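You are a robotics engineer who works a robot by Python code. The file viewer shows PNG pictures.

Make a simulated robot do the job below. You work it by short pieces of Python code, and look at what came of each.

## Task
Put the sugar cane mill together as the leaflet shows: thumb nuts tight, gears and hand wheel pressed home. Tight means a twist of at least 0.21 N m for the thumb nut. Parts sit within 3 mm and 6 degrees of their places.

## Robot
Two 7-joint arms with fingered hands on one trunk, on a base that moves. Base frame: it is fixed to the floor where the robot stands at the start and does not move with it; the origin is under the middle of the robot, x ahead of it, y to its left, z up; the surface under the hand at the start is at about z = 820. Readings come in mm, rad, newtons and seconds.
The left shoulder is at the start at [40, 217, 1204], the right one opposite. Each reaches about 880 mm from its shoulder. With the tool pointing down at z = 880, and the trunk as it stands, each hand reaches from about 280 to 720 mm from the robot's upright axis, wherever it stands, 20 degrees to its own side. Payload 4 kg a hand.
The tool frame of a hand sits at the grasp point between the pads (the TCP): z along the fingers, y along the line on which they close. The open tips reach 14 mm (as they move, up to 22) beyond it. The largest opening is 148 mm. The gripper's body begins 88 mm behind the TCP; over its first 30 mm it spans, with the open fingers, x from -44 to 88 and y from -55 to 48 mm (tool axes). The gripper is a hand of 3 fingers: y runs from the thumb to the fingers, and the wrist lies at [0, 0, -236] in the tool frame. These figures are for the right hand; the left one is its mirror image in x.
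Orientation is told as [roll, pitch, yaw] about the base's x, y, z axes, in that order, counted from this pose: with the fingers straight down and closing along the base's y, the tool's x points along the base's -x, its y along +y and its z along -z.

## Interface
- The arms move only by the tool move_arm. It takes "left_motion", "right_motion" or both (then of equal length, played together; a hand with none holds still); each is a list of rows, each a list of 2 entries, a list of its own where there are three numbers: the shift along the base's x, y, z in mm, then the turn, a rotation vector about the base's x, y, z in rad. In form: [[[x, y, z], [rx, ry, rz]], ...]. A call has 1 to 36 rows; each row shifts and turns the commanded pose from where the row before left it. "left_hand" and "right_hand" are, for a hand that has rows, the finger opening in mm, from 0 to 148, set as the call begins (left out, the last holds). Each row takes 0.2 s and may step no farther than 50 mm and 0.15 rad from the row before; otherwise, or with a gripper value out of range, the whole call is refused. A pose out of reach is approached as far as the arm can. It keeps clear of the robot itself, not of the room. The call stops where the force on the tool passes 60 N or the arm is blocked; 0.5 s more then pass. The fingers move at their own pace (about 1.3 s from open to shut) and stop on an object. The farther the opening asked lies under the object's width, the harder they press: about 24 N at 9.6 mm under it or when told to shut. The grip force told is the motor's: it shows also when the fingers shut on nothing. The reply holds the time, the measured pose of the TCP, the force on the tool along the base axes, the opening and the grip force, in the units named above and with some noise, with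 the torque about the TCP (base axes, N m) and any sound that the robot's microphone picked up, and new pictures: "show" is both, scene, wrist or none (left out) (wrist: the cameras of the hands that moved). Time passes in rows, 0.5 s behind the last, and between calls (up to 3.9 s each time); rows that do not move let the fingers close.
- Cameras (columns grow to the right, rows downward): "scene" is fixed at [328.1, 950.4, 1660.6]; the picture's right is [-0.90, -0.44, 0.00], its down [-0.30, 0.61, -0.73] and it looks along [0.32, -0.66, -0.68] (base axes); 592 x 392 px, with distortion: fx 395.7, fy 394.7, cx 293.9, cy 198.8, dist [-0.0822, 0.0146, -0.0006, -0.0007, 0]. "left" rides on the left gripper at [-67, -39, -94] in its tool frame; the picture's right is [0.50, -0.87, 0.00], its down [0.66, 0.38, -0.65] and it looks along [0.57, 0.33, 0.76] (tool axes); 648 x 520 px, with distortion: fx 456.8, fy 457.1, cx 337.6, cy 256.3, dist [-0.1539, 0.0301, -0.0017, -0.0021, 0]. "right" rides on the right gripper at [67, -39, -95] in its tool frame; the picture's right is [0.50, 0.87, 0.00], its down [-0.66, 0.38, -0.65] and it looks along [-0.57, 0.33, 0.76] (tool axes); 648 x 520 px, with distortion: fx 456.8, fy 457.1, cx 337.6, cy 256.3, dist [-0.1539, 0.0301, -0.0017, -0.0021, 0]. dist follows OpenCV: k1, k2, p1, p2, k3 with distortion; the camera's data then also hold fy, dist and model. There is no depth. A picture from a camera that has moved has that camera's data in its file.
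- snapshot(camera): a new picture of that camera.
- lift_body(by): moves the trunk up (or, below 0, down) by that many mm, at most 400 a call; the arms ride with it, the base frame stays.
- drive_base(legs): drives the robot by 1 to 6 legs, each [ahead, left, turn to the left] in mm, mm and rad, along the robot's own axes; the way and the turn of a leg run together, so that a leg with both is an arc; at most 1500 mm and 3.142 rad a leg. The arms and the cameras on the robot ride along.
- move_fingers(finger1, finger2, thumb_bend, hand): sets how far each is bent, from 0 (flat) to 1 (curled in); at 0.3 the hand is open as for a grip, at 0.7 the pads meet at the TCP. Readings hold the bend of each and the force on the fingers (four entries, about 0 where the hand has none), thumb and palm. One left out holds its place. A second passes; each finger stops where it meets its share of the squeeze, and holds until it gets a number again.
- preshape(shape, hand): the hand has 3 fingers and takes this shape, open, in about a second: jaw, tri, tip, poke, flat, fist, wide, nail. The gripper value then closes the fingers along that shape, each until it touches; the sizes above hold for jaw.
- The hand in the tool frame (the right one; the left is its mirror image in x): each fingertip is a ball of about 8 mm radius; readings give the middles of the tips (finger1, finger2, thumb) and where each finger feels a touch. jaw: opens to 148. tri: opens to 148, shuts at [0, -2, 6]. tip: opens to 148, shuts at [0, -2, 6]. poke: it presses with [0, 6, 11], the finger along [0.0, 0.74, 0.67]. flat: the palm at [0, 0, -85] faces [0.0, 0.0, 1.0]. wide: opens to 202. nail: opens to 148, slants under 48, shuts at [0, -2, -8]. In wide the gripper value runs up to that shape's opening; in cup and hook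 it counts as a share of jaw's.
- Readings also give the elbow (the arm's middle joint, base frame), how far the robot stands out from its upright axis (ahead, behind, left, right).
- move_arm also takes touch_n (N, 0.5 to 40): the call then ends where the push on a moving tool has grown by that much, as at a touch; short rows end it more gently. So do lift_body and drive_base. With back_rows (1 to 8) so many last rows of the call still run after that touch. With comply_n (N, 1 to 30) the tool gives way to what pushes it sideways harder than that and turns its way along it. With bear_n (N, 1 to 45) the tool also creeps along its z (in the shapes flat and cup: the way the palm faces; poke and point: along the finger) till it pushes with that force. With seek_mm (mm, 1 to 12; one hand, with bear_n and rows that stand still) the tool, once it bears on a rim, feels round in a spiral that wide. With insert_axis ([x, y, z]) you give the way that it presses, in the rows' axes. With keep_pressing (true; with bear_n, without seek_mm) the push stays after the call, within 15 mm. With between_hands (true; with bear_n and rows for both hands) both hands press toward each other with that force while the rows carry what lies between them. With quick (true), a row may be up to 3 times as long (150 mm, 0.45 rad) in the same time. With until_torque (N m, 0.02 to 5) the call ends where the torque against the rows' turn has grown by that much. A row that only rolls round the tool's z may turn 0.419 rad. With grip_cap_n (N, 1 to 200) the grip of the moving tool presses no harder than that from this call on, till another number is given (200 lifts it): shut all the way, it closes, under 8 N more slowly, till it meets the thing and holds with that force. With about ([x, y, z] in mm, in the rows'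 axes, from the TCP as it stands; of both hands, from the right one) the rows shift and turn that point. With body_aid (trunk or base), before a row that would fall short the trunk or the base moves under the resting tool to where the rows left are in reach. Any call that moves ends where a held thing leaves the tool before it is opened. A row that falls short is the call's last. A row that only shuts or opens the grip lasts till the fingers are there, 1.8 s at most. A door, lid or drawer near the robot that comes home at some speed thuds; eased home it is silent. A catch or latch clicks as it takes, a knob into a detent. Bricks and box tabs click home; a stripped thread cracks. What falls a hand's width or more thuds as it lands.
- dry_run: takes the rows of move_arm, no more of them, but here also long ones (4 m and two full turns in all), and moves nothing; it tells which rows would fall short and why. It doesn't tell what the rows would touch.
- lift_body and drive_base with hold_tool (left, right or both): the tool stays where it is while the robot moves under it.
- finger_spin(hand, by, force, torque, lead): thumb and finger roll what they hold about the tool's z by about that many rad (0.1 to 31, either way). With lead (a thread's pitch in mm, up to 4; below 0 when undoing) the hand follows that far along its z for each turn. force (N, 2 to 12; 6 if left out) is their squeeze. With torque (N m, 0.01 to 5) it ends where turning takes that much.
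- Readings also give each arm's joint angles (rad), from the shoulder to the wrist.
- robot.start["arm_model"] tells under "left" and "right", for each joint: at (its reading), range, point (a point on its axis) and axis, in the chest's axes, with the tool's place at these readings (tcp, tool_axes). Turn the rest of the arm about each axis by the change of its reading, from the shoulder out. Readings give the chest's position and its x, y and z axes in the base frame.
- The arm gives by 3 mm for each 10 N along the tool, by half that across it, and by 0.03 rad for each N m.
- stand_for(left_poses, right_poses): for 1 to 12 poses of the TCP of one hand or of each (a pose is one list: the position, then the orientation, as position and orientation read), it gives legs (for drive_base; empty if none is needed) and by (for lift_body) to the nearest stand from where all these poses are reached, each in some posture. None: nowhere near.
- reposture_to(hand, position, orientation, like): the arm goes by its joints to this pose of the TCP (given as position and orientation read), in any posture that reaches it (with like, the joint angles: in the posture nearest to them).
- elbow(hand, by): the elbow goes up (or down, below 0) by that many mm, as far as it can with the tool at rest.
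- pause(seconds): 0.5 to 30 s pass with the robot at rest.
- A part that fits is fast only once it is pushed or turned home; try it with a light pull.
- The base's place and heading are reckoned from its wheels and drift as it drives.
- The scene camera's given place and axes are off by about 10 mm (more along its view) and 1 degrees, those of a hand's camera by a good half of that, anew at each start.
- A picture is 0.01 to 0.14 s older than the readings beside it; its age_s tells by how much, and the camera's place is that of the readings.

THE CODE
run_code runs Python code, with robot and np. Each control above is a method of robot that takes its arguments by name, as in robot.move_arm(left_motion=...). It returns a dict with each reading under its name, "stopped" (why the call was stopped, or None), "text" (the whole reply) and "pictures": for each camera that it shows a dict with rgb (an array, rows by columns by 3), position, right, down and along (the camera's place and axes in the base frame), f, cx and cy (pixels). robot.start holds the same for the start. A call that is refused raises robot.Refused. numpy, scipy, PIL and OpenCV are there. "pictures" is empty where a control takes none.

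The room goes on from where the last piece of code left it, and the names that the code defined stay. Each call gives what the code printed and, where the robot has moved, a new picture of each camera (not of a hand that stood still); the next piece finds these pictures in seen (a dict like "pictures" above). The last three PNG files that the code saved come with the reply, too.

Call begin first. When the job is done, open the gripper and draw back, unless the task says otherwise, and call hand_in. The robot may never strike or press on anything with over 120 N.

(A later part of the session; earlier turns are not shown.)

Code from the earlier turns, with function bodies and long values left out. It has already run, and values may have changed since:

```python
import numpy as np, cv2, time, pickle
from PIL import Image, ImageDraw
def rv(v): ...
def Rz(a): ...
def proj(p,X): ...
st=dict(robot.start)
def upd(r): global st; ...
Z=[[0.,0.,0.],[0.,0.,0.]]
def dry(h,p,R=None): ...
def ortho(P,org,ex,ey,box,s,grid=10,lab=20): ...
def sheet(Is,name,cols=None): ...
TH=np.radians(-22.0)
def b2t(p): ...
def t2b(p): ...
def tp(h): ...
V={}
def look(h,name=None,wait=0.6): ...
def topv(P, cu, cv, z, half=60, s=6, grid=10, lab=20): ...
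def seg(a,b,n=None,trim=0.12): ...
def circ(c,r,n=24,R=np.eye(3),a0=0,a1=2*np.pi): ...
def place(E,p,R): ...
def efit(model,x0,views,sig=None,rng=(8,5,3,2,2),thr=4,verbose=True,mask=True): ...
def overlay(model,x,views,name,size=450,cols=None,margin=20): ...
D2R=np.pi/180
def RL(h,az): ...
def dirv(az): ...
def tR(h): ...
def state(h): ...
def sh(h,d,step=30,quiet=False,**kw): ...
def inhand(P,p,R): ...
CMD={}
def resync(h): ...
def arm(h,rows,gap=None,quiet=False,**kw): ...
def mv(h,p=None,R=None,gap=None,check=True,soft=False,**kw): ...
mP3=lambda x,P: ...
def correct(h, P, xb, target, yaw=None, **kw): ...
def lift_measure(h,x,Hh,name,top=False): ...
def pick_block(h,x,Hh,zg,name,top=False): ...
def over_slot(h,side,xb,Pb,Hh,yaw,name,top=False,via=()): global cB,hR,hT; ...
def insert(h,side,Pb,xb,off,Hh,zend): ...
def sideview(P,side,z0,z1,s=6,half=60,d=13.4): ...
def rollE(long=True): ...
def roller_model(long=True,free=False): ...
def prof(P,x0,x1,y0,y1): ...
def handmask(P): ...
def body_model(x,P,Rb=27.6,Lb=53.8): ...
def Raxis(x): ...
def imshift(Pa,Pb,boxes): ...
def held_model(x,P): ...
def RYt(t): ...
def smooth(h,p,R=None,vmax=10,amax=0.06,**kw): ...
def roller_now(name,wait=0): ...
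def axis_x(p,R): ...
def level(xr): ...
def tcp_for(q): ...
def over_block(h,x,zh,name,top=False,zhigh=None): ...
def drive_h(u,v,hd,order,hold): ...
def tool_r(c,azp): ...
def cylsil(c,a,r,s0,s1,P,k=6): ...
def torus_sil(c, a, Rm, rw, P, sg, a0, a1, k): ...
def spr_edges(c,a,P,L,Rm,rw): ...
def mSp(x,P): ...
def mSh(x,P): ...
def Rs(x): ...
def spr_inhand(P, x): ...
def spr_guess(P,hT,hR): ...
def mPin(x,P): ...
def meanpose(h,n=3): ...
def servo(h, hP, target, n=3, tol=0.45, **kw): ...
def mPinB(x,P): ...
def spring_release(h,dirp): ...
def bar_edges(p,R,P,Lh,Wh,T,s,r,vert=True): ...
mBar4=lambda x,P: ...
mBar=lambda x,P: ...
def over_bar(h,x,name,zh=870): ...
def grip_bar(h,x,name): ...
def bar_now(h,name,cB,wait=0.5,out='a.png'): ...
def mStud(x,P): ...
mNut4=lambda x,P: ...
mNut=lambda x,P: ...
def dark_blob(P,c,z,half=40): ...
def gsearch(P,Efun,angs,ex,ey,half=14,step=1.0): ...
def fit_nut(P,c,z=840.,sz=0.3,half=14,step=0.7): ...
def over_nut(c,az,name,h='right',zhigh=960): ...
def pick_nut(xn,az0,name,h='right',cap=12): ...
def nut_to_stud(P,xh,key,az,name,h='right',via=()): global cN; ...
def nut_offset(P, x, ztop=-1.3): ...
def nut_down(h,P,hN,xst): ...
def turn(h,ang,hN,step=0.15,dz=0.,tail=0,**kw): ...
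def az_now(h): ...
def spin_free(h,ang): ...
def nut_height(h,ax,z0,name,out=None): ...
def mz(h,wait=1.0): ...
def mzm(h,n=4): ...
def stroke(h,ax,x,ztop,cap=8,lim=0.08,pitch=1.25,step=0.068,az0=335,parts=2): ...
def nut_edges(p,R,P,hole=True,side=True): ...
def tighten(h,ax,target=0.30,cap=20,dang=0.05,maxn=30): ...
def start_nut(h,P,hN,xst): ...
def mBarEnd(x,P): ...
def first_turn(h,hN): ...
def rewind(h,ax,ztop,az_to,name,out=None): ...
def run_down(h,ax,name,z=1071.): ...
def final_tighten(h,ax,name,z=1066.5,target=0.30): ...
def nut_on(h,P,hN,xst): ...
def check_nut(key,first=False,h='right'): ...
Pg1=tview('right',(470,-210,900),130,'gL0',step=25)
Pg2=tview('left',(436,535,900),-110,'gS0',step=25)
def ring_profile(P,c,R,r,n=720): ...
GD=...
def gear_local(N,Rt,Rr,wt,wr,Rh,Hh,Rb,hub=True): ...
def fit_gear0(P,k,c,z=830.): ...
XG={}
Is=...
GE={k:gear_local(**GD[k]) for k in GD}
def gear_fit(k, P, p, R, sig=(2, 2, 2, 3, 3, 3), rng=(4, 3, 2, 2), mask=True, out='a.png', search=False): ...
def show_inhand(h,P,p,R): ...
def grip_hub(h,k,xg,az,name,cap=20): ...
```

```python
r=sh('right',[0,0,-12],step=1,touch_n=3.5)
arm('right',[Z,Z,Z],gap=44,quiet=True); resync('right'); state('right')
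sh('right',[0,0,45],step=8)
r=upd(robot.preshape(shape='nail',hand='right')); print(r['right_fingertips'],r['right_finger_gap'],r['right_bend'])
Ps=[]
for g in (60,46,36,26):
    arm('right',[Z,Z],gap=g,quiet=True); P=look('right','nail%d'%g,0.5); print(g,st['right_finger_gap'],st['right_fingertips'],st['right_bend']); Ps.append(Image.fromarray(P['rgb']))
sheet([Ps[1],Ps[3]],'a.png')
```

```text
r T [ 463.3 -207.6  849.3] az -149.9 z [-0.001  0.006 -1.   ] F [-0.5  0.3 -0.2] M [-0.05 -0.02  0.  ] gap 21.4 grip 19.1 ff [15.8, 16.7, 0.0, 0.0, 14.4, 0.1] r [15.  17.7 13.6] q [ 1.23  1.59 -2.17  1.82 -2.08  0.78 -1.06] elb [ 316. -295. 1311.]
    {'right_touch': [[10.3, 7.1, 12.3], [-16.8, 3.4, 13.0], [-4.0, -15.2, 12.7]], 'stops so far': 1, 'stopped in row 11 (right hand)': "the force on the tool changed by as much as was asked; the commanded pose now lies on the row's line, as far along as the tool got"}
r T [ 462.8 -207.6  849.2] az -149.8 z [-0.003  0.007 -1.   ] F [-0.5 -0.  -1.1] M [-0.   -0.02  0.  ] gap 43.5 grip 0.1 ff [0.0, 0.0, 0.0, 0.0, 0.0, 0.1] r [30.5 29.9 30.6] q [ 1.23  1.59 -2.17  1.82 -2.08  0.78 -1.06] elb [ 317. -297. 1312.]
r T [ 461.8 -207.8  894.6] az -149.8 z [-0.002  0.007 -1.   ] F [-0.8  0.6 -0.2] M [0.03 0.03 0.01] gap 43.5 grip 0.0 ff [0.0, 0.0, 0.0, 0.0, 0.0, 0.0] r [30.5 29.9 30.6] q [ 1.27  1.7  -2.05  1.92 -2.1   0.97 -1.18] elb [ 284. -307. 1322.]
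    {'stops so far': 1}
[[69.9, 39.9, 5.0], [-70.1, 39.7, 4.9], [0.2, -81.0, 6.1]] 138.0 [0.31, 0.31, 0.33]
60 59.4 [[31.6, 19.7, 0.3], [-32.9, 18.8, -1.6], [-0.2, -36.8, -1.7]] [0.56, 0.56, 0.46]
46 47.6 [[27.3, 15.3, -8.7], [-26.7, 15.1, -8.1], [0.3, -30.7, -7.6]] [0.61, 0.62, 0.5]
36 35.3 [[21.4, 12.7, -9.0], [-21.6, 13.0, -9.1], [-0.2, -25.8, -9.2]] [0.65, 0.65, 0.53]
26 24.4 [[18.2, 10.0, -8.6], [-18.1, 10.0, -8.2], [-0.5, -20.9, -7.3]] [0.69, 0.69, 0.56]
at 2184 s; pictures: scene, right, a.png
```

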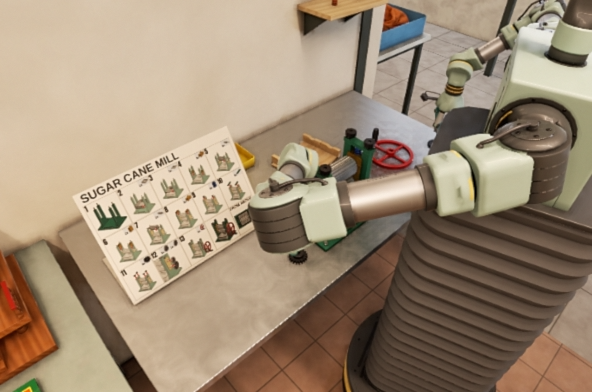

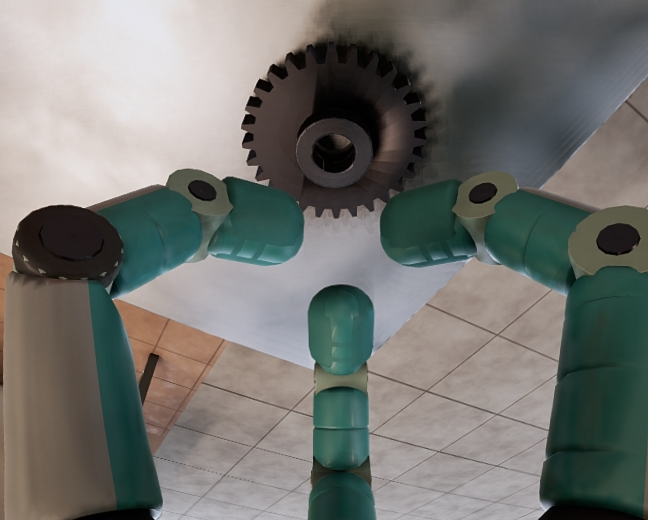

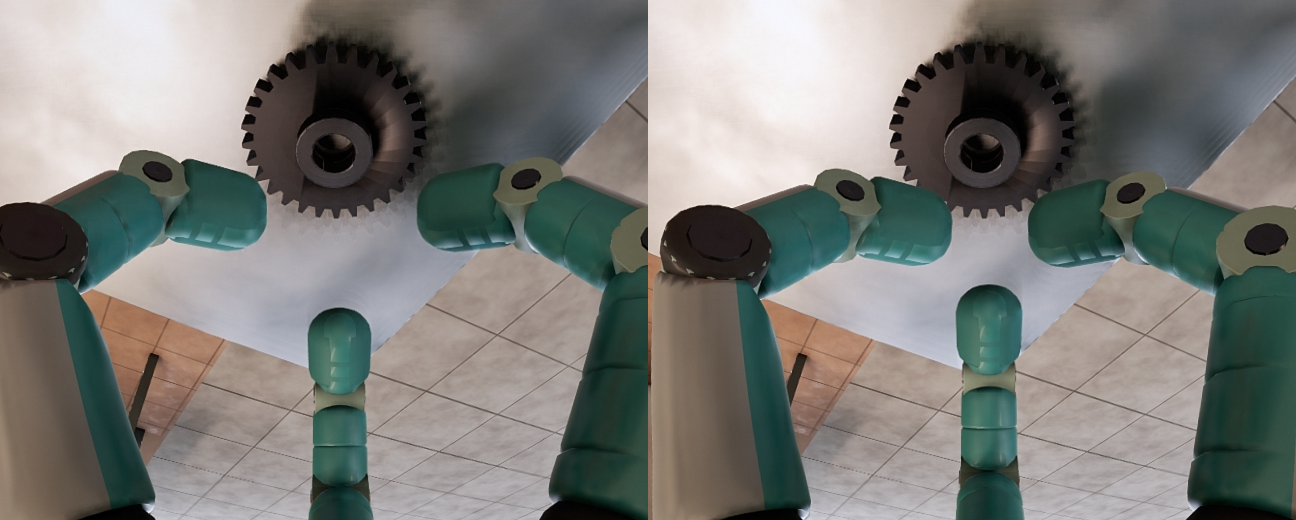

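```python
upd(robot.preshape(shape='jaw',hand='right')); resync('right')
def grip_rim(h,k,xg,az,name,cap=16,bear=18):
    gap=2*GD[k]['Rt']+7
    mv(h,(xg[0],xg[1],868),RL(h,az),gap=gap,step=15,ang=0.14); P=look(h,name+'a',0.6)
    x=fit_gear0(P,k,xg); p,R=gear_fit(k,P,x[:3],Rz(x[3]*D2R),sig=(3,3,0.3,.1,.1,3),out=None); print(p)
    mv(h,(p[0],p[1],851),step=4); p0,R0=meanpose(h,2); sh(h,[0.7*(p[0]-p0[0]),0.7*(p[1]-p0[1]),-1],step=1,quiet=True)
    r=sh(h,[0,0,-20],step=1,touch_n=3)
    if tp(h)[2]>837: raise RuntimeError('high touch')
    arm(h,[Z]*6,bear_n=bear,quiet=True,keep_pressing=True); state(h)
    arm(h,[Z]*8,gap=0,grip_cap_n=cap,bear_n=bear,quiet=True); state(h); print(st[h+'_fingertips']); upd(robot.pause(seconds=0.5)); resync(h)
    P=look(h,name+'b',0); p,R=gear_fit(k,P,p,R,sig=(3,3,0.5,.5,.5,3),out='b.png',search=True); hT,hR=show_inhand(h,P,p,R)
    sh(h,[0,0,9],step=2)
    P=look(h,name+'c',0.6); p,R=gear_fit(k,P,P['tp']+P['tR']@hT,P['tR']@hR,rng=(6,4,3,2,2)); hT,hR=show_inhand(h,P,p,R); return P,hT,hR
P,hT,hR=grip_rim('right','L',[462.4,-207.9],270,'gL2')
P=look('right','gL2d',5); p,R=gear_fit('L',P,P['tp']+P['tR']@hT,P['tR']@hR,rng=(6,4,3,2,2),out='c.png'); hT,hR=show_inhand('right',P,p,R); state('right'); print(st['right_touch'])
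```

```text
fit [ 0.03  0.24  0.83 -0.01  0.01  0.06] n [184] med 0.23 sd [0.02 0.08 0.12 0.08 0.08 0.04]
[ 461.932 -206.165  830.833]
r T [ 462.1 -207.5  834.6] az -90.4 z [ 0.003 -0.002 -1.   ] F [ 0.  -0.1  2.6] M [-0.04 -0.02  0.02] gap 80.4 grip 0.0 ff [0.9, 1.1, 0.0, 0.0, 0.0, 0.1] r [48.7 47.6 49. ] q [ 1.05  1.56 -2.04  1.8  -2.1   0.72 -2.03] elb [ 329. -294. 1306.]
    {'right_touch': [[43.0, 23.6, 14.9], [-42.1, 25.2, 14.7], None], 'stops so far': 1, 'stopped in row 18 (right hand)': "the force on the tool changed by as much as was asked; the commanded pose now lies on the row's line, as far along as the tool got"}
r T [ 462.  -207.   834.1] az -90.4 z [ 0.007 -0.002 -1.   ] F [-0.6 -1.7 19.3] M [ 0.03  0.09 -0.07] gap 80.4 grip 0.0 ff [6.1, 5.7, 0.0, 0.0, 7.0, 0.0] r [47.6 47.6 49. ] q [ 1.05  1.55 -2.04  1.79 -2.1   0.71 -2.02] elb [ 327. -291. 1306.]
r T [ 460.5 -204.8  833.8] az -90.2 z [ 0.003 -0.001 -1.   ] F [-1.6  0.8 17.6] M [ 0.05  0.27 -0.01] gap 69.7 grip 0.1 ff [3.3, 4.3, 0.0, 0.0, 10.3, 0.0] r [43.2 46.9 40.6] q [ 1.05  1.55 -2.04  1.79 -2.1   0.71 -2.03] elb [ 327. -291. 1306.]
[[37.2, 21.9, 5.0], [-40.6, 23.5, 4.9], [-0.4, -40.6, 5.4]]
fit [-0.02 -0.88 -1.07  0.07 -0.11  0.39] n [162] med 0.24 sd [0.02 0.09 0.11 0.09 0.09 0.04]
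  in tool [0.27 2.02 4.14] axis [-0.001  0.    -1.   ] [[37.2, 21.9, 5.0], [-40.2, 24.2, 4.8], [0.6, -38.7, 6.5]] [4.7, 5.3, 0.0, 0.1, 5.9, 0.0]
r T [ 461.5 -207.   834.4] az -90.2 z [ 0.004 -0.003 -1.   ] F [-0.2 -0.4 -2.5] M [ 0.02 -0.05  0.  ] gap 62.8 grip 15.7 ff [12.6, 10.3, 0.0, 0.0, 12.5, 0.0] r [39.4 40.8 36.8] q [ 1.05  1.56 -2.03  1.8  -2.11  0.72 -2.03] elb [ 325. -294. 1305.]
    {'right_touch': [[29.0, 16.9, 5.3], [-29.9, 17.6, 4.8], [-0.5, -30.5, 4.6]], 'stops so far': 1}
fit [ 0.24 -0.96 -0.5   0.73  0.67  0.84] n [148] med 0.24 sd [0.02 0.1  0.12 0.1  0.09 0.05]
  in tool [-0.44  2.71  4.64] axis [-0.004  0.017 -1.   ] [[33.9, 19.6, 5.3], [-34.0, 21.6, 5.5], [0.7, -36.8, 5.4]] [12.4, 10.0, 0.1, 0.0, 13.2, 0.0]
fit [-0.98 -0.03 -0.33 -0.43 -0.96 -0.63] n [146] med 0.26 sd [0.02 0.1  0.12 0.1  0.09 0.05]
  in tool [-0.96  1.88  4.97] axis [-0.008 -0.001 -1.   ] [[33.1, 18.4, 5.5], [-34.6, 19.8, 4.7], [-0.6, -36.7, 5.9]] [13.0, 9.3, 0.0, 0.0, 14.7, 0.0]
r T [ 461.5 -207.2  836.9] az -90.2 z [ 0.004 -0.003 -1.   ] F [ 0.4  0.4 -3.5] M [-0.   -0.02  0.01] gap 61.6 grip 15.8 ff [13.0, 9.3, 0.0, 0.0, 14.7, 0.0] r [37.9 39.9 36.7] q [ 1.05  1.56 -2.03  1.8  -2.11  0.72 -2.03] elb [ 325. -294. 1305.]
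[[29.3, 16.0, 5.6], [-31.6, 17.0, 4.2], [0.4, -31.6, 6.3]]
at 2206 s; pictures: scene, right, b.png, a.png, c.png
```

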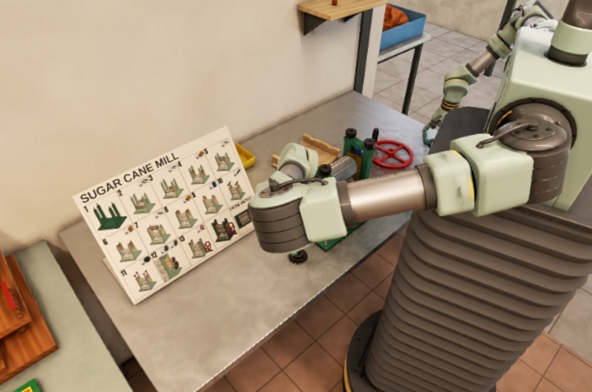

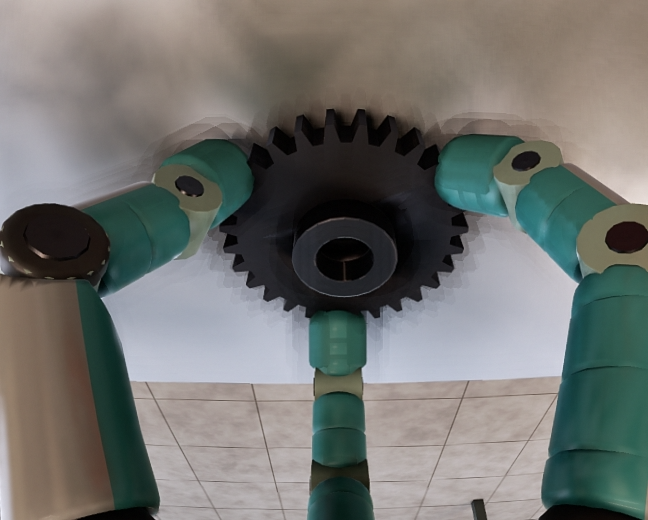

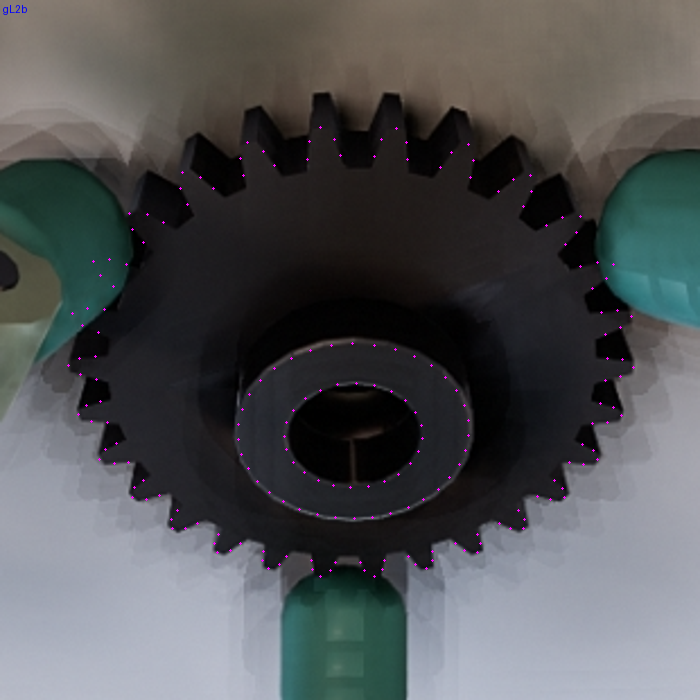

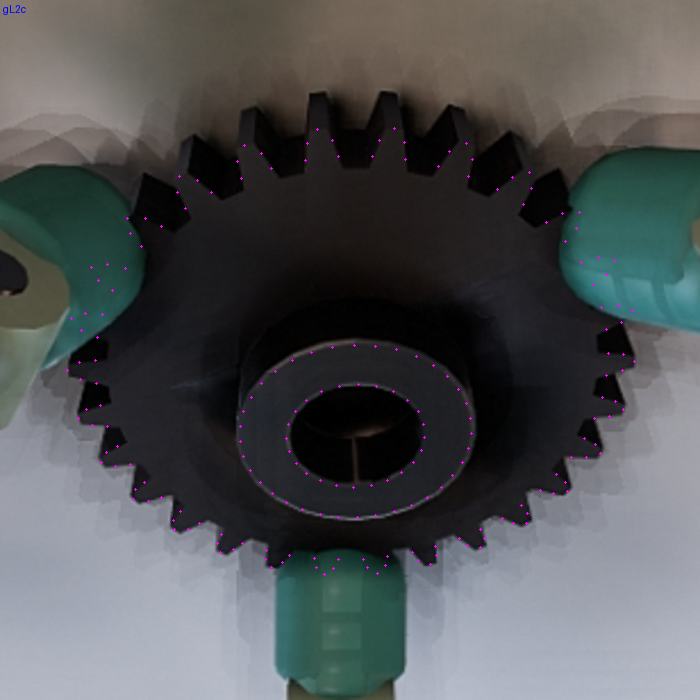

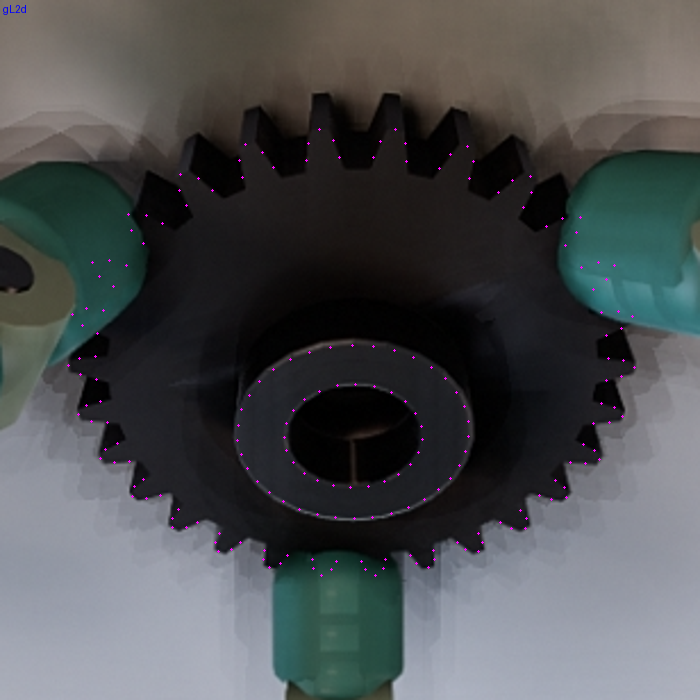

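```python
Is=[]
for n in ['bb5','n1c','n2c','tB4b']:
    P=V[n]; print(n,P['position'].round()); Is.append(topv(P,552,-30,845,45,6))
sheet(Is[:2],'a.png'); sheet(Is[2:],'b.png')
```

```text
bb5 [ 553.  286. 1180.]
n1c [ 434.  287. 1214.]
n2c [ 368.  287. 1214.]
tB4b [657. 138. 962.]
at 2206 s; pictures: a.png, b.png
```

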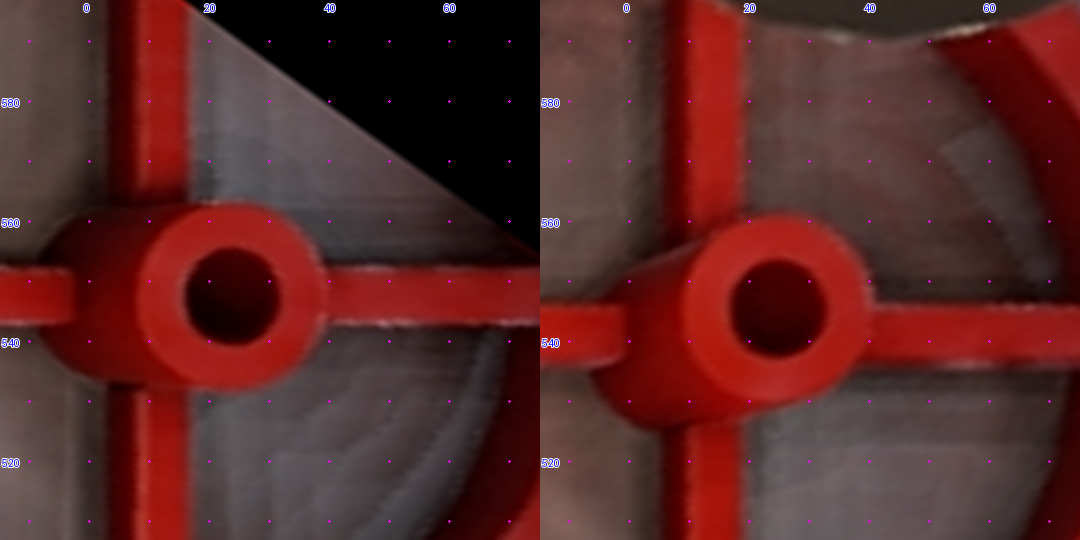

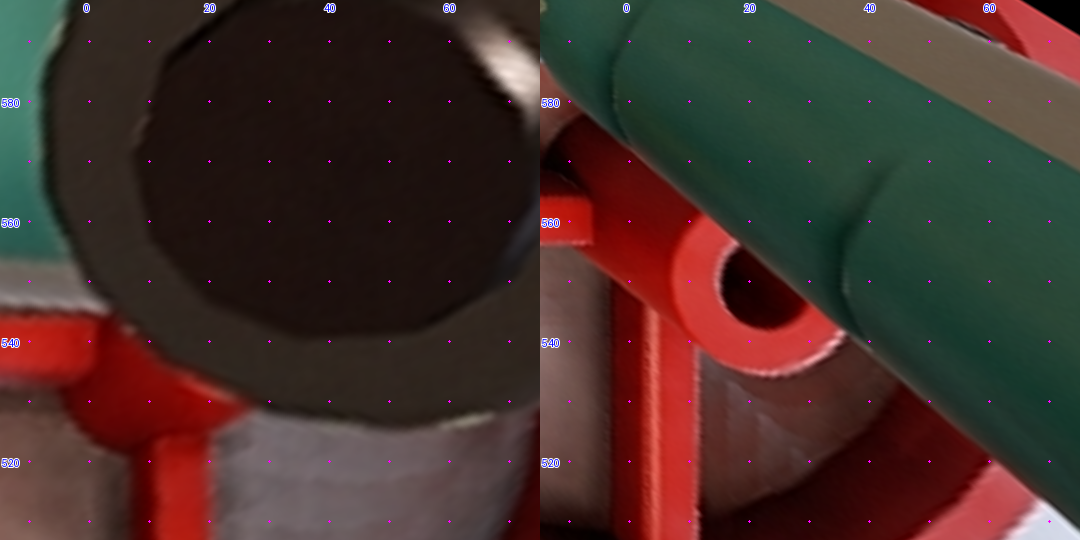

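```python
def gear_now(h,k,name,wait=0.5,out='a.png',rng=(6,4,3,2,2)):
    global hT,hR
    P=look(h,name,wait); p,R=gear_fit(k,P,P['tp']+P['tR']@hT,P['tR']@hR,rng=rng,out=out); hT,hR=show_inhand(h,P,p,R); return P,p,R
smooth('right',tp('right')+[0,0,7],vmax=2)
P1,p,R=gear_now('right','L','gL3a',0.5,None); z1=hT[2]
P2,p,R=gear_now('right','L','gL3b',8,None); print(imshift(P1,P2,[(290,210,400,300),(290,100,400,150)]))
if hT[2]<6.0 and abs(hT[2]-z1)<0.8:
    smooth('right',(465,-195,863),vmax=5)
    smooth('right',np.array([547.3,-26,863])-(tR('right')@hT)*[1,1,0],vmax=14)
    P,p,R=gear_now('right','L','gL3c',0.5); print(p)
```

```text
fit [ 0.18 -0.49  0.59  0.17 -0.13  0.15] n [150] med 0.25 sd [0.02 0.1  0.12 0.1  0.09 0.05]
  in tool [-1.29  2.28  4.38] axis [-0.012 -0.001 -1.   ] [[33.1, 18.4, 5.5], [-34.6, 19.8, 4.7], [-0.6, -36.7, 5.9]] [13.3, 8.8, 0.0, 0.1, 15.0, 0.0]
fit [-0.45  0.27  0.18  0.03  0.2   0.09] n [147] med 0.25 sd [0.02 0.1  0.12 0.1  0.09 0.05]
  in tool [-1.28  1.76  4.2 ] axis [-0.01   0.002 -1.   ] [[33.8, 16.0, 4.5], [-34.6, 19.8, 4.7], [-0.1, -38.3, 4.9]] [12.3, 8.1, 0.0, 0.1, 15.2, 0.0]
[(-1, -1, 0.97), (-2, -1, 0.97)]
fit [-0.72  1.   -0.2  -0.07  0.24 -0.1 ] n [149] med 0.23 sd [0.02 0.09 0.11 0.1  0.09 0.05]
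  in tool [-0.78  0.63  4.4 ] axis [-0.007  0.005 -1.   ] [[33.8, 16.0, 4.5], [-36.3, 17.3, 5.1], [-0.1, -38.3, 4.9]] [12.4, 8.1, 0.1, 0.0, 15.1, 0.0]
[547.385 -24.434 860.407]
at 2224 s; pictures: scene, right, a.png
```

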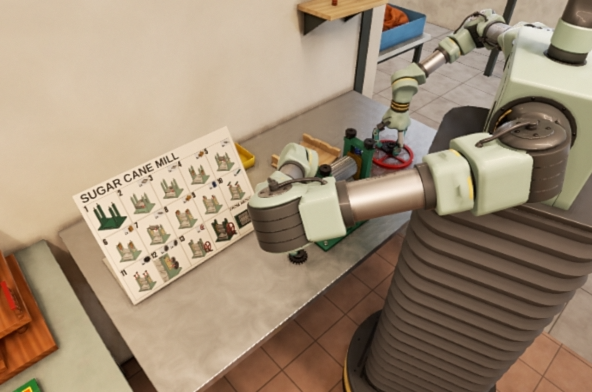

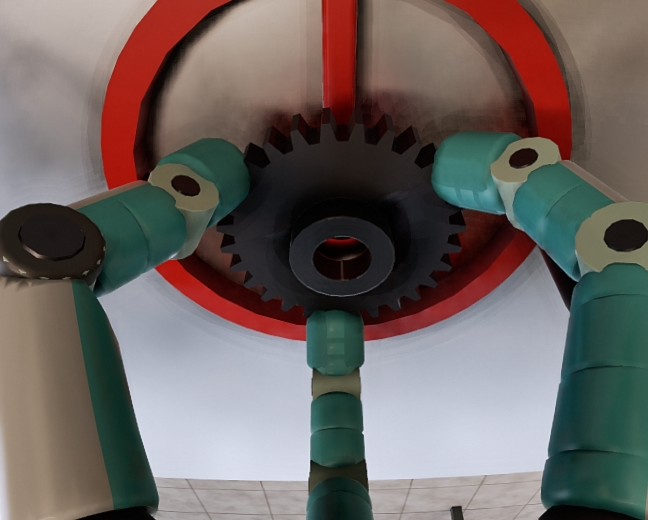

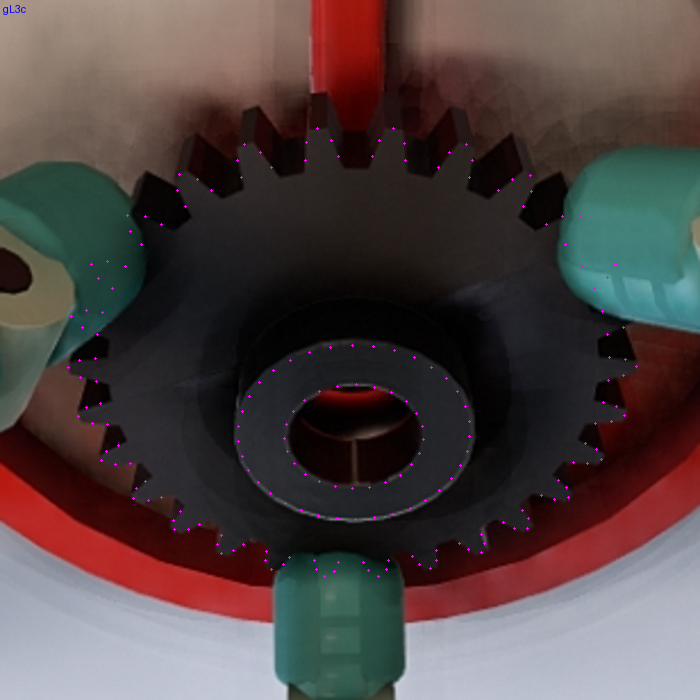

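```python
def regrip_on_hub(h,k,name,cap=18):
    global hT,hR
    p=tp(h)+tR(h)@hT; sh(h,[547.3-p[0],-26-p[1],0],step=1.5,quiet=True)
    r=sh(h,[0,0,-14],step=1,touch_n=3.5)
    if not r['stopped']: raise RuntimeError('no touch')
    arm(h,[Z,Z,Z],gap=2*GD[k]['Rt']+5,quiet=True); resync(h)
    P,p,R=gear_now(h,k,name+'a',0.5,'b.png'); print(p)
    mv(h,p+[0,0,0.8],step=2,touch_n=4)
    arm(h,[Z]*4,gap=0,grip_cap_n=cap,quiet=True); upd(robot.pause(seconds=1.0)); resync(h); state(h)
    P=look(h,name+'b',0); p,R=gear_fit(k,P,p,R,sig=(3,3,0.5,.5,.5,3),out=None,search=True); hT,hR=show_inhand(h,P,p,R)
    sh(h,[0,0,8],step=2)
    return gear_now(h,k,name+'c',0.6)
P,p,R=regrip_on_hub('right','L','gL4')
def RHz(phi):
    # tool z along +v; camera (right hand) phi deg from straight up toward +u; table axes
    z=np.array([0,1.,0]); cam=np.array([np.sin(phi*D2R),0,np.cos(phi*D2R)]); t=np.cross(z,cam)
    c,s=np.cos(-30*D2R),np.sin(-30*D2R)   # camera at -30 deg from tool x
    x=c*cam-s*t; return np.array([x,np.cross(z,x),z]).T
print((RHz(0)@np.array([67,-39,0])).round(1))
for phi in (0,60,120,-60):
    for q in [(480,130,960),(480,243,925)]: print(phi,q,dry('right',t2b(q),Rz(TH)@RHz(phi))['text'].split('\n')[0][:200])
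```

```text
r T [546.4 -25.2 857.1] az -90.2 z [ 0.003 -0.002 -1.   ] F [-1.6  0.2  0.8] M [ 0.01  0.03 -0.02] gap 63.3 grip 15.8 ff [12.2, 8.5, 0.1, 0.0, 15.8, 0.1] r [37.4 40.2 38.3] q [ 1.16  1.2  -1.88  1.87 -2.29  1.13 -1.75] elb [ 427. -215. 1262.]
    {'right_touch': [[29.1, 13.8, 5.4], [-30.9, 15.1, 5.8], [0.0, -33.0, 5.0]], 'stops so far': 1, 'stopped in row 13 (right hand)': "the force on the tool changed by as much as was asked; the commanded pose now lies on the row's line, as far along as the tool got"}
fit [ 0.   -0.34 -0.18 -0.36  0.13 -0.09] n [178] med 0.23 sd [0.02 0.08 0.1  0.08 0.08 0.04]
  in tool [-1.08  0.81  4.58] axis [-0.     0.003 -1.   ] [[40.7, 22.7, 4.8], [-41.3, 22.3, 5.4], [0.3, -47.6, 6.2]] [0.0, 0.0, 0.0, 0.1, 0.0, 0.1]
[546.903 -26.492 852.827]
r T [547.5 -25.2 851.7] az -90.2 z [ 0.004 -0.003 -1.   ] F [ 0.3 -0.6  0.3] M [ 0.04 -0.01  0.  ] gap 61.6 grip 18.0 ff [15.1, 15.2, 0.0, 0.0, 15.7, 0.0] r [38.  37.9 37.7] q [ 1.15  1.19 -1.88  1.86 -2.29  1.12 -1.75] elb [ 429. -219. 1260.]
fit [-0.07 -0.23 -0.55  0.07  0.13 -0.54] n [155] med 0.24 sd [0.02 0.09 0.1  0.09 0.08 0.04]
  in tool [-0.62  0.65 -0.58] axis [ 0.     0.006 -1.   ] [[33.1, 18.6, 5.2], [-33.0, 18.6, 6.1], [0.1, -37.7, 4.8]] [15.1, 15.2, 0.0, 0.0, 15.7, 0.0]
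r T [547.3 -25.7 859.7] az -90.2 z [ 0.004 -0.003 -1.   ] F [ 0.2 -0.1 -3. ] M [-0.06 -0.01  0.02] gap 61.6 grip 18.1 ff [15.2, 15.2, 0.0, 0.0, 15.6, 0.0] r [38.  37.9 37.7] q [ 1.16  1.21 -1.88  1.87 -2.29  1.14 -1.76] elb [ 427. -220. 1262.]
    {'right_touch': [[29.0, 16.4, 6.2], [-28.3, 16.0, 6.3], [0.5, -32.9, 5.1]], 'stops so far': 1}
fit [ 0.44  0.93 -0.02 -0.22  0.05 -0.16] n [154] med 0.25 sd [0.02 0.09 0.11 0.09 0.08 0.04]
  in tool [ 0.41  0.57 -0.56] axis [ 0.004  0.004 -1.   ] [[33.1, 18.6, 5.2], [-33.0, 18.6, 6.1], [0.1, -37.7, 4.8]] [15.0, 15.4, 0.0, 0.1, 15.8, 0.1]
[-0.3  0.  77.5]
0 (480, 130, 960) right hand would fall short: row 7, 8 (row 7: joint 7 at its end (1 is at the shoulder); short by 5.0 mm and 0.07 rad; another posture of the arm reaches the last pose; with body_aid the robot looks f
0 (480, 243, 925) right hand would fall short: row 8 (row 8: joint 7 at its end (1 is at the shoulder); short by 29.0 mm and 0.175 rad; another posture of the arm reaches the last pose; with body_aid the robot looks fo
60 (480, 130, 960) every row is in reach
60 (480, 243, 925) every row is in reach
120 (480, 130, 960) every row is in reach
120 (480, 243, 925) every row is in reach
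-60 (480, 130, 960) every row is in reach
-60 (480, 243, 925) every row is in reach
at 2236 s; pictures: scene, right, b.png, a.png
```

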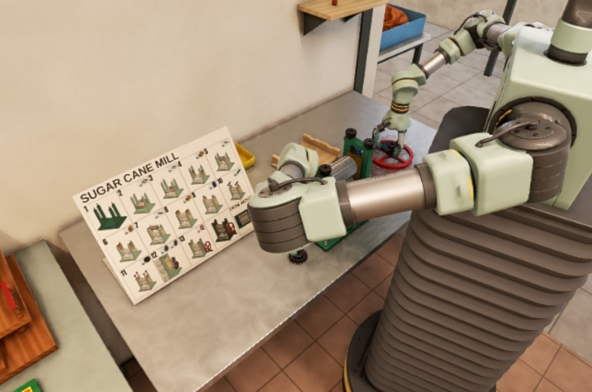

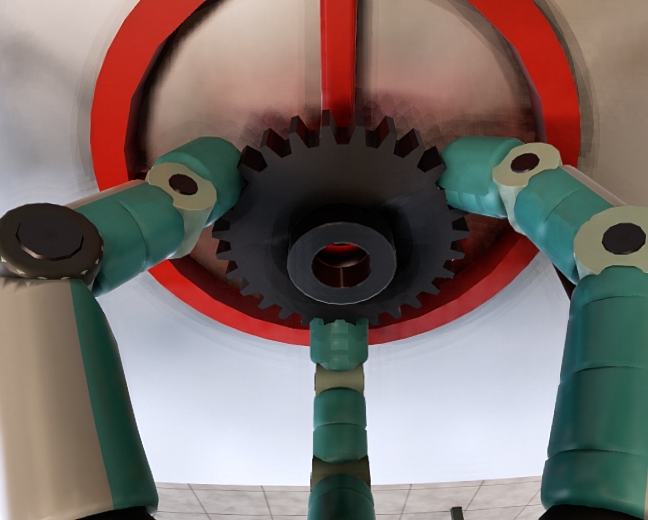

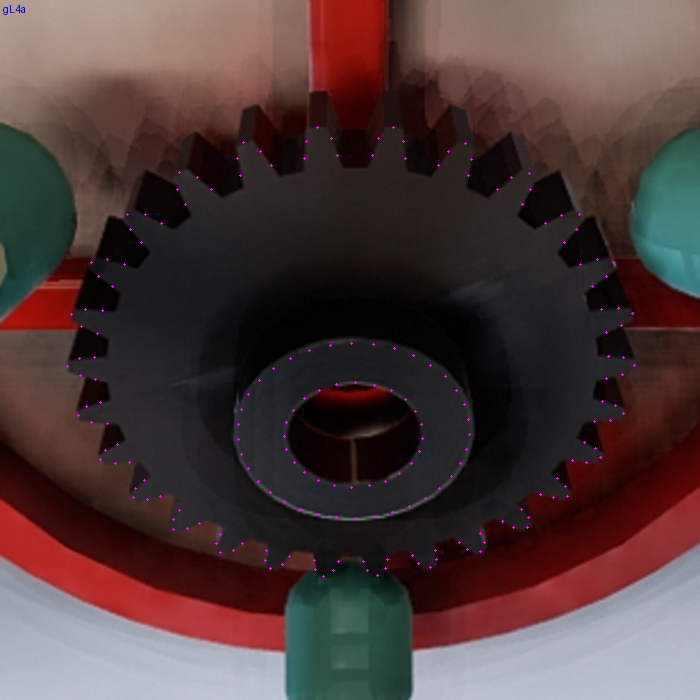

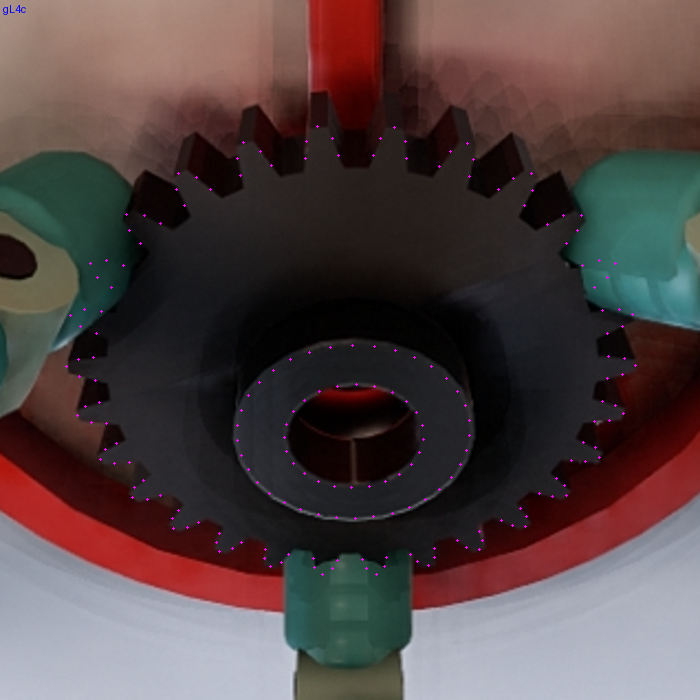

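```python
smooth('right',(535,0,930),vmax=12)
smooth('right',(500,80,960),RL('right',150),vmax=15,amax=0.11); state('right')
smooth('right',(480,118,940),Rz(TH)@RHz(120),vmax=10,amax=0.07); state('right')
smooth('right',(480.4,120,925),vmax=5)
P,p,R=gear_now('right','L','gL5',0.6); print(p,R[:,2]); state('right')
```

```text
r T [498.5  79.7 958.6] az 150.2 z [-0.003 -0.007 -1.   ] F [-0.2  0.2 -2.2] M [-0.03 -0.    0.  ] gap 61.7 grip 17.9 ff [16.4, 15.8, 0.0, 0.1, 16.9, 0.0] r [38.3 37.9 38.5] q [ 1.1   1.1  -1.5   2.24 -2.49  1.73  0.45] elb [ 452. -192. 1247.]
r T [480.5 115.8 940.8] az 179.7 z [ 0.003  1.    -0.003] F [-0.   1.1 -3. ] M [-0.01  0.01 -0.05] gap 61.6 grip 17.7 ff [16.8, 16.3, 0.0, 0.0, 15.5, 0.1] r [38.3 37.9 38.1] q [ 0.06  1.07 -0.87  1.5  -0.38  1.2  -1.74] elb [ 316. -238. 1140.]
fit [ 0.81  0.26  1.43 -0.14 -0.27 -0.36] n [147] med 0.24 sd [0.08 0.11 0.05 0.09 0.09 0.05]
  in tool [-0.43 -0.84 -0.3 ] axis [ 0.003 -0.001 -1.   ] [[33.2, 19.0, 5.2], [-32.8, 19.3, 5.9], [-0.5, -38.1, 4.8]] [17.3, 15.6, 0.1, 0.1, 15.8, 0.0]
[481.594 120.132 924.192] [-0.002 -1.     0.001]
r T [481.1 120.4 923.4] az 179.7 z [ 0.004  1.    -0.003] F [ 0.2 -0.  -2.4] M [-0.03 -0.    0.02] gap 61.7 grip 18.0 ff [17.3, 15.6, 0.1, 0.1, 15.8, 0.0] r [38.3 38.1 38.1] q [ 0.08  1.03 -0.88  1.44 -0.41  1.23 -1.75] elb [ 315. -230. 1124.]
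at 2253 s; pictures: scene, right, a.png
```

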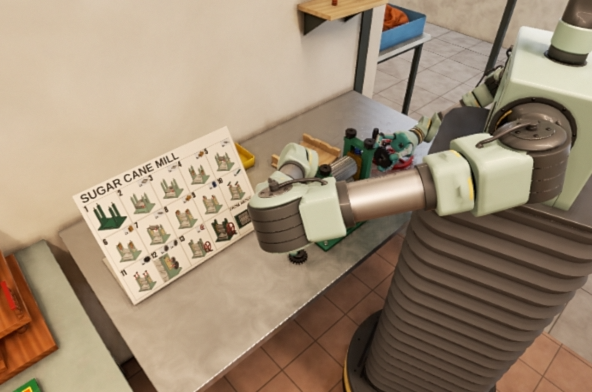

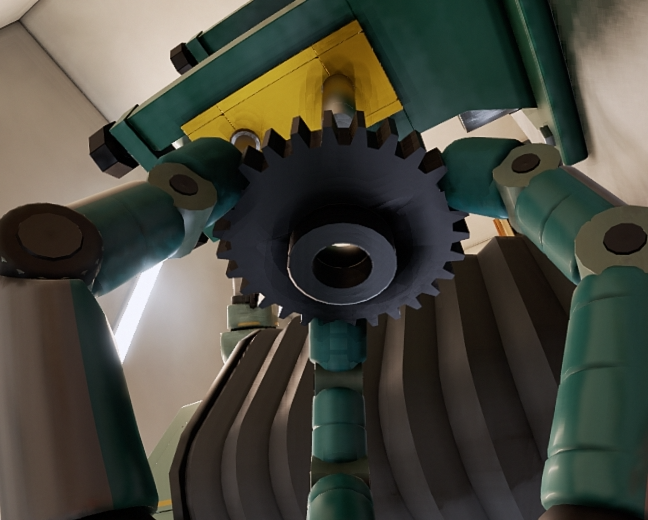

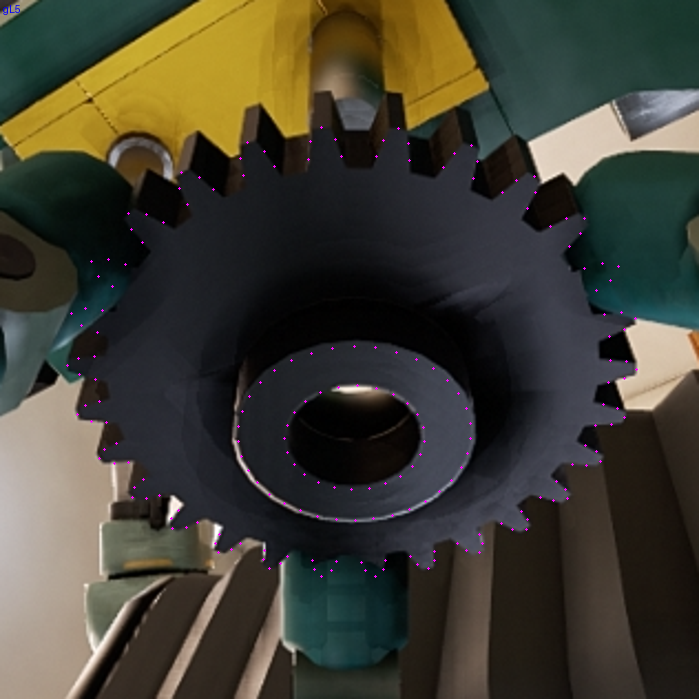

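```python
smooth('right',(480.4,88,925),vmax=8); P=look('right','gL6',0.6)
RV=np.array([[1,0,0],[0,0,1],[0,-1,0.]])  # columns: x=u, y=-z, z=+v
RV=np.array([[1,0,0],[0,0,-1],[0,1,0.]]).T
print(RV[:,2])
def shaft_edges(c,r,s0,s1,P,end=True,ch=1.5):
    a=np.array([0,1.,0]); S,Rc=cylsil(c,a,r,s0,s1,P,10); E=[S]
    if end: E.append(circ(c,r-ch,16,Rc))
    return np.vstack(E)
def mFace(x,P):
    u,v,z=x[:3]
    E=[seg([u+25.8,v,z-25],[u+25.8,v,z+83],24,0.03),seg([u-25.8,v,z-25],[u+25.8,v,z-25],12,0.05),seg([u-25.8,v,z-25],[u-25.8,v,z-5],6,0.1)]
    return np.vstack(E)
xf=efit(mFace,[480.4,247.4,924.5],[P],sig=(3,0.3,3),rng=(8,5,3,2,2))
mSh1=lambda x,P: shaft_edges(np.array(x[:3]),8,3,44,P)
xs=efit(mSh1,[xf[0],200.2,xf[2]],[P],sig=(2,0.3,2),rng=(5,3,2,2),mask=False)
sheet(overlay(mFace,xf,[P],None,600,margin=20)+overlay(mSh1,xs,[P],None,600,margin=20),'a.png')
```

```text
[0. 1. 0.]
fit [480.62 247.4  925.9 ] n [11] med 0.0 sd [0.14 0.3  0.12]
fit [481.45 200.23 925.13] n [36] med 0.24 sd [0.13 0.29 0.08]
at 2255 s; pictures: scene, right, a.png
```

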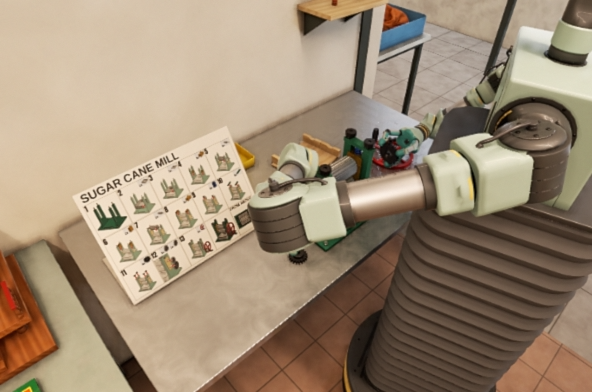

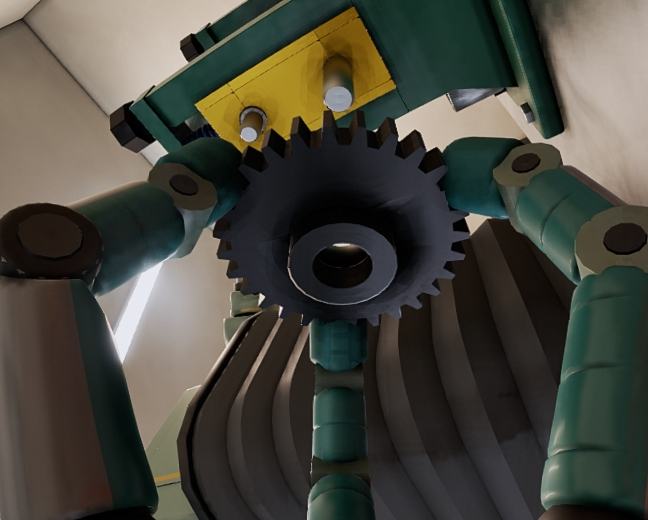

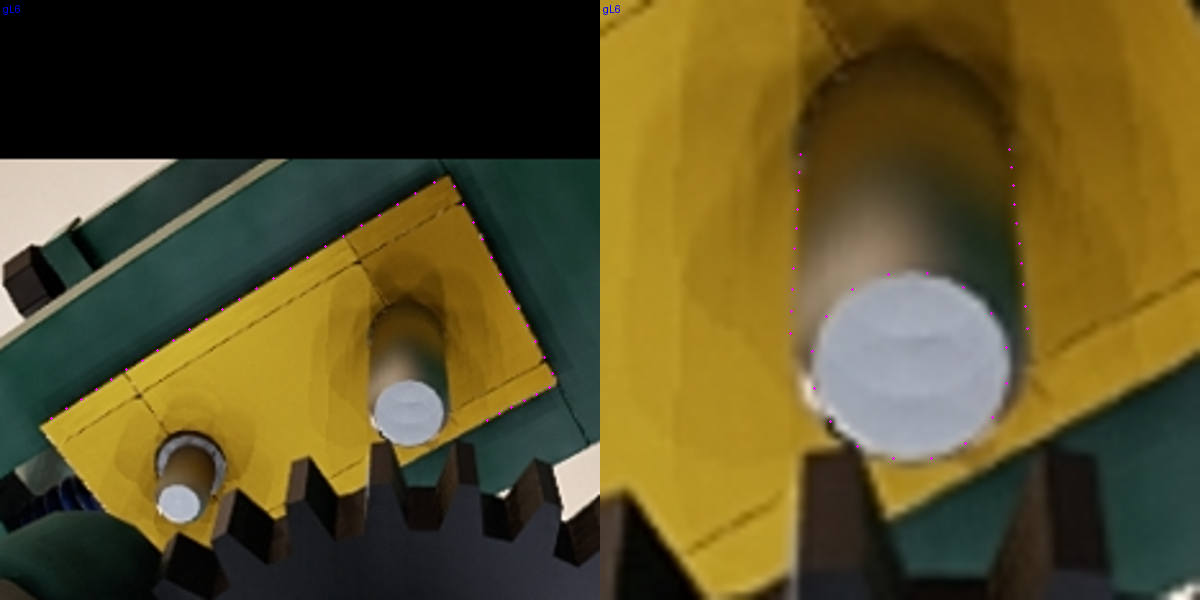

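```python
xf0=efit(mFace,[480.6,247.4,925.9],[P],sig=(3,0.1,3),rng=(4,3,2,2),mask=False); dsh=np.array([481.0,0,925.3])-xf0*[1,0,1]; print(dsh)
def bore(P_or_pose,T=10):
    p,R=P_or_pose; return p+R@(hT-T*hR[:,2])
b=bore((P['tp'],P['tR'])); d=np.array([481.0,194,925.3])-b
smooth('right',b2t(CMD['right'][0])+d,vmax=8)
P,p,R=gear_now('right','L','gL7',0.6,None)
xf=efit(mFace,xf0,[P],sig=(3,0.1,3),rng=(6,4,3,2,2),mask=False); overlay(mFace,xf,[P],'a.png',700,margin=20)
b=p-10*R[:,2]; e=xf+dsh-b; print('bore',b.round(2),'err',e.round(2),'axis',R[:,2].round(3))
```

```text
fit [480.65 247.4  925.87] n [42] med 0.0 sd [0.06 0.1  0.08]
[ 0.351  0.    -0.567]
fit [-0.51 -0.03 -0.92  0.15  0.07  0.15] n [148] med 0.23 sd [0.07 0.1  0.05 0.09 0.09 0.05]
  in tool [ 0.11  0.07 -0.33] axis [ 0.002  0.001 -1.   ] [[33.2, 19.0, 5.2], [-32.8, 19.3, 5.9], [-0.5, -38.1, 4.8]] [17.4, 16.2, 0.1, 0.0, 15.2, 0.0]
fit [479.7  247.41 925.56] n [27] med 0.24 sd [0.06 0.1  0.07]
bore [480.68 193.72 925.66] err [-0.63 53.69 -0.68] axis [-0.005 -1.     0.001]
at 2260 s; pictures: scene, right, a.png
```

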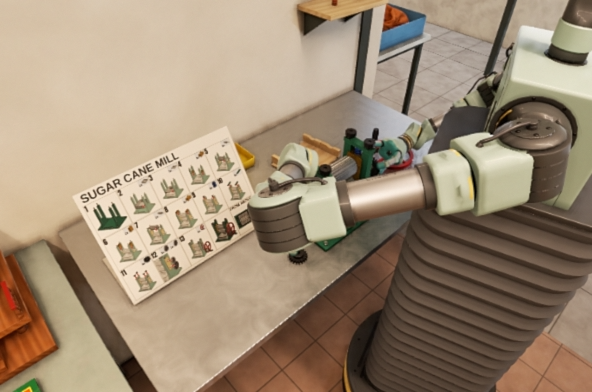

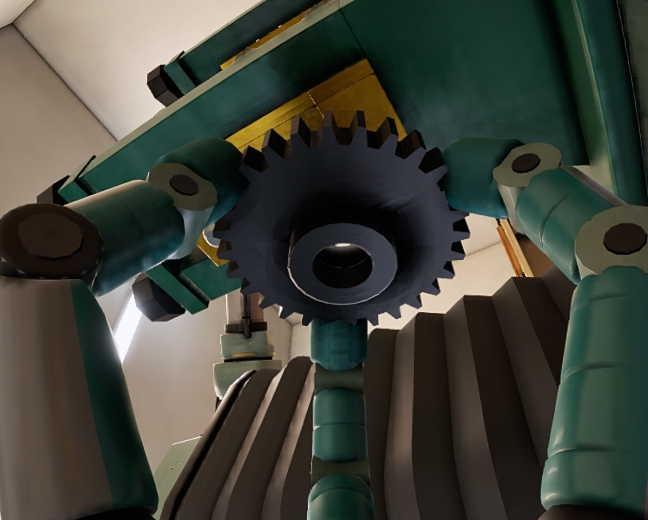

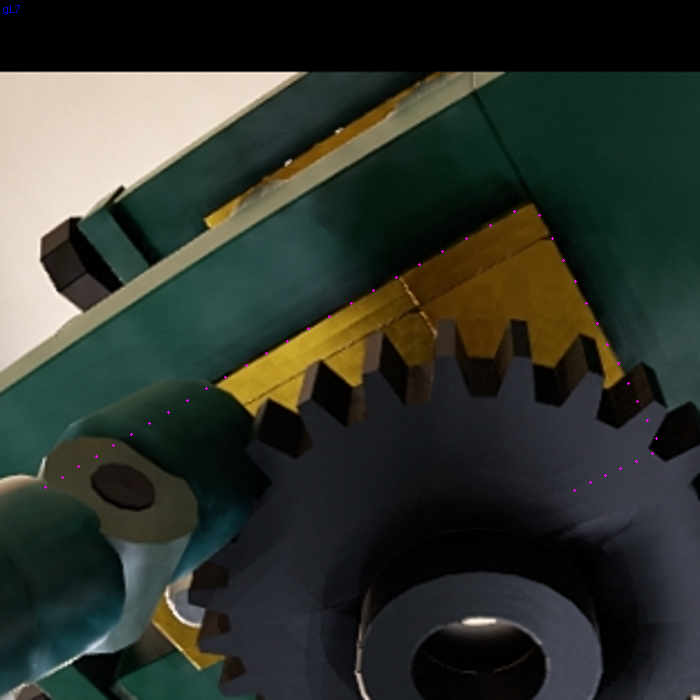

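```python
sh('right',[0.7*e[0],1,0.7*e[2]],step=1,quiet=True)
r=sh('right',[0,22,0],step=0.8,touch_n=5); p,R=meanpose('right',2); print('bore',bore((p,R)).round(2)); state('right')
```

```text
r T [480.9 205.1 924. ] az 179.8 z [ 0.002  1.    -0.004] F [-0.9  0.3 -3.4] M [-0.01 -0.02 -0.02] gap 61.8 grip 17.8 ff [17.5, 16.1, 0.0, 0.0, 15.0, 0.0] r [38.3 38.1 38.1] q [ 0.16  0.91 -0.92  1.54 -0.4   0.97 -1.61] elb [ 327. -193. 1095.]
    {'right_touch': [[29.1, 17.6, 4.5], [-28.7, 16.7, 6.5], [0.2, -33.0, 5.1]], 'stops so far': 1}
bore [480.74 216.34 924.21]
r T [480.5 207.7 924.5] az 179.6 z [ 0.005  1.    -0.003] F [ 0.   0.  -2.7] M [-0.02 -0.03  0.03] gap 61.8 grip 18.0 ff [17.5, 16.1, 0.0, 0.1, 15.1, 0.1] r [38.3 38.1 38.1] q [ 0.16  0.91 -0.92  1.54 -0.4   0.96 -1.61] elb [ 328. -196. 1094.]
at 2267 s; pictures: scene, right
```

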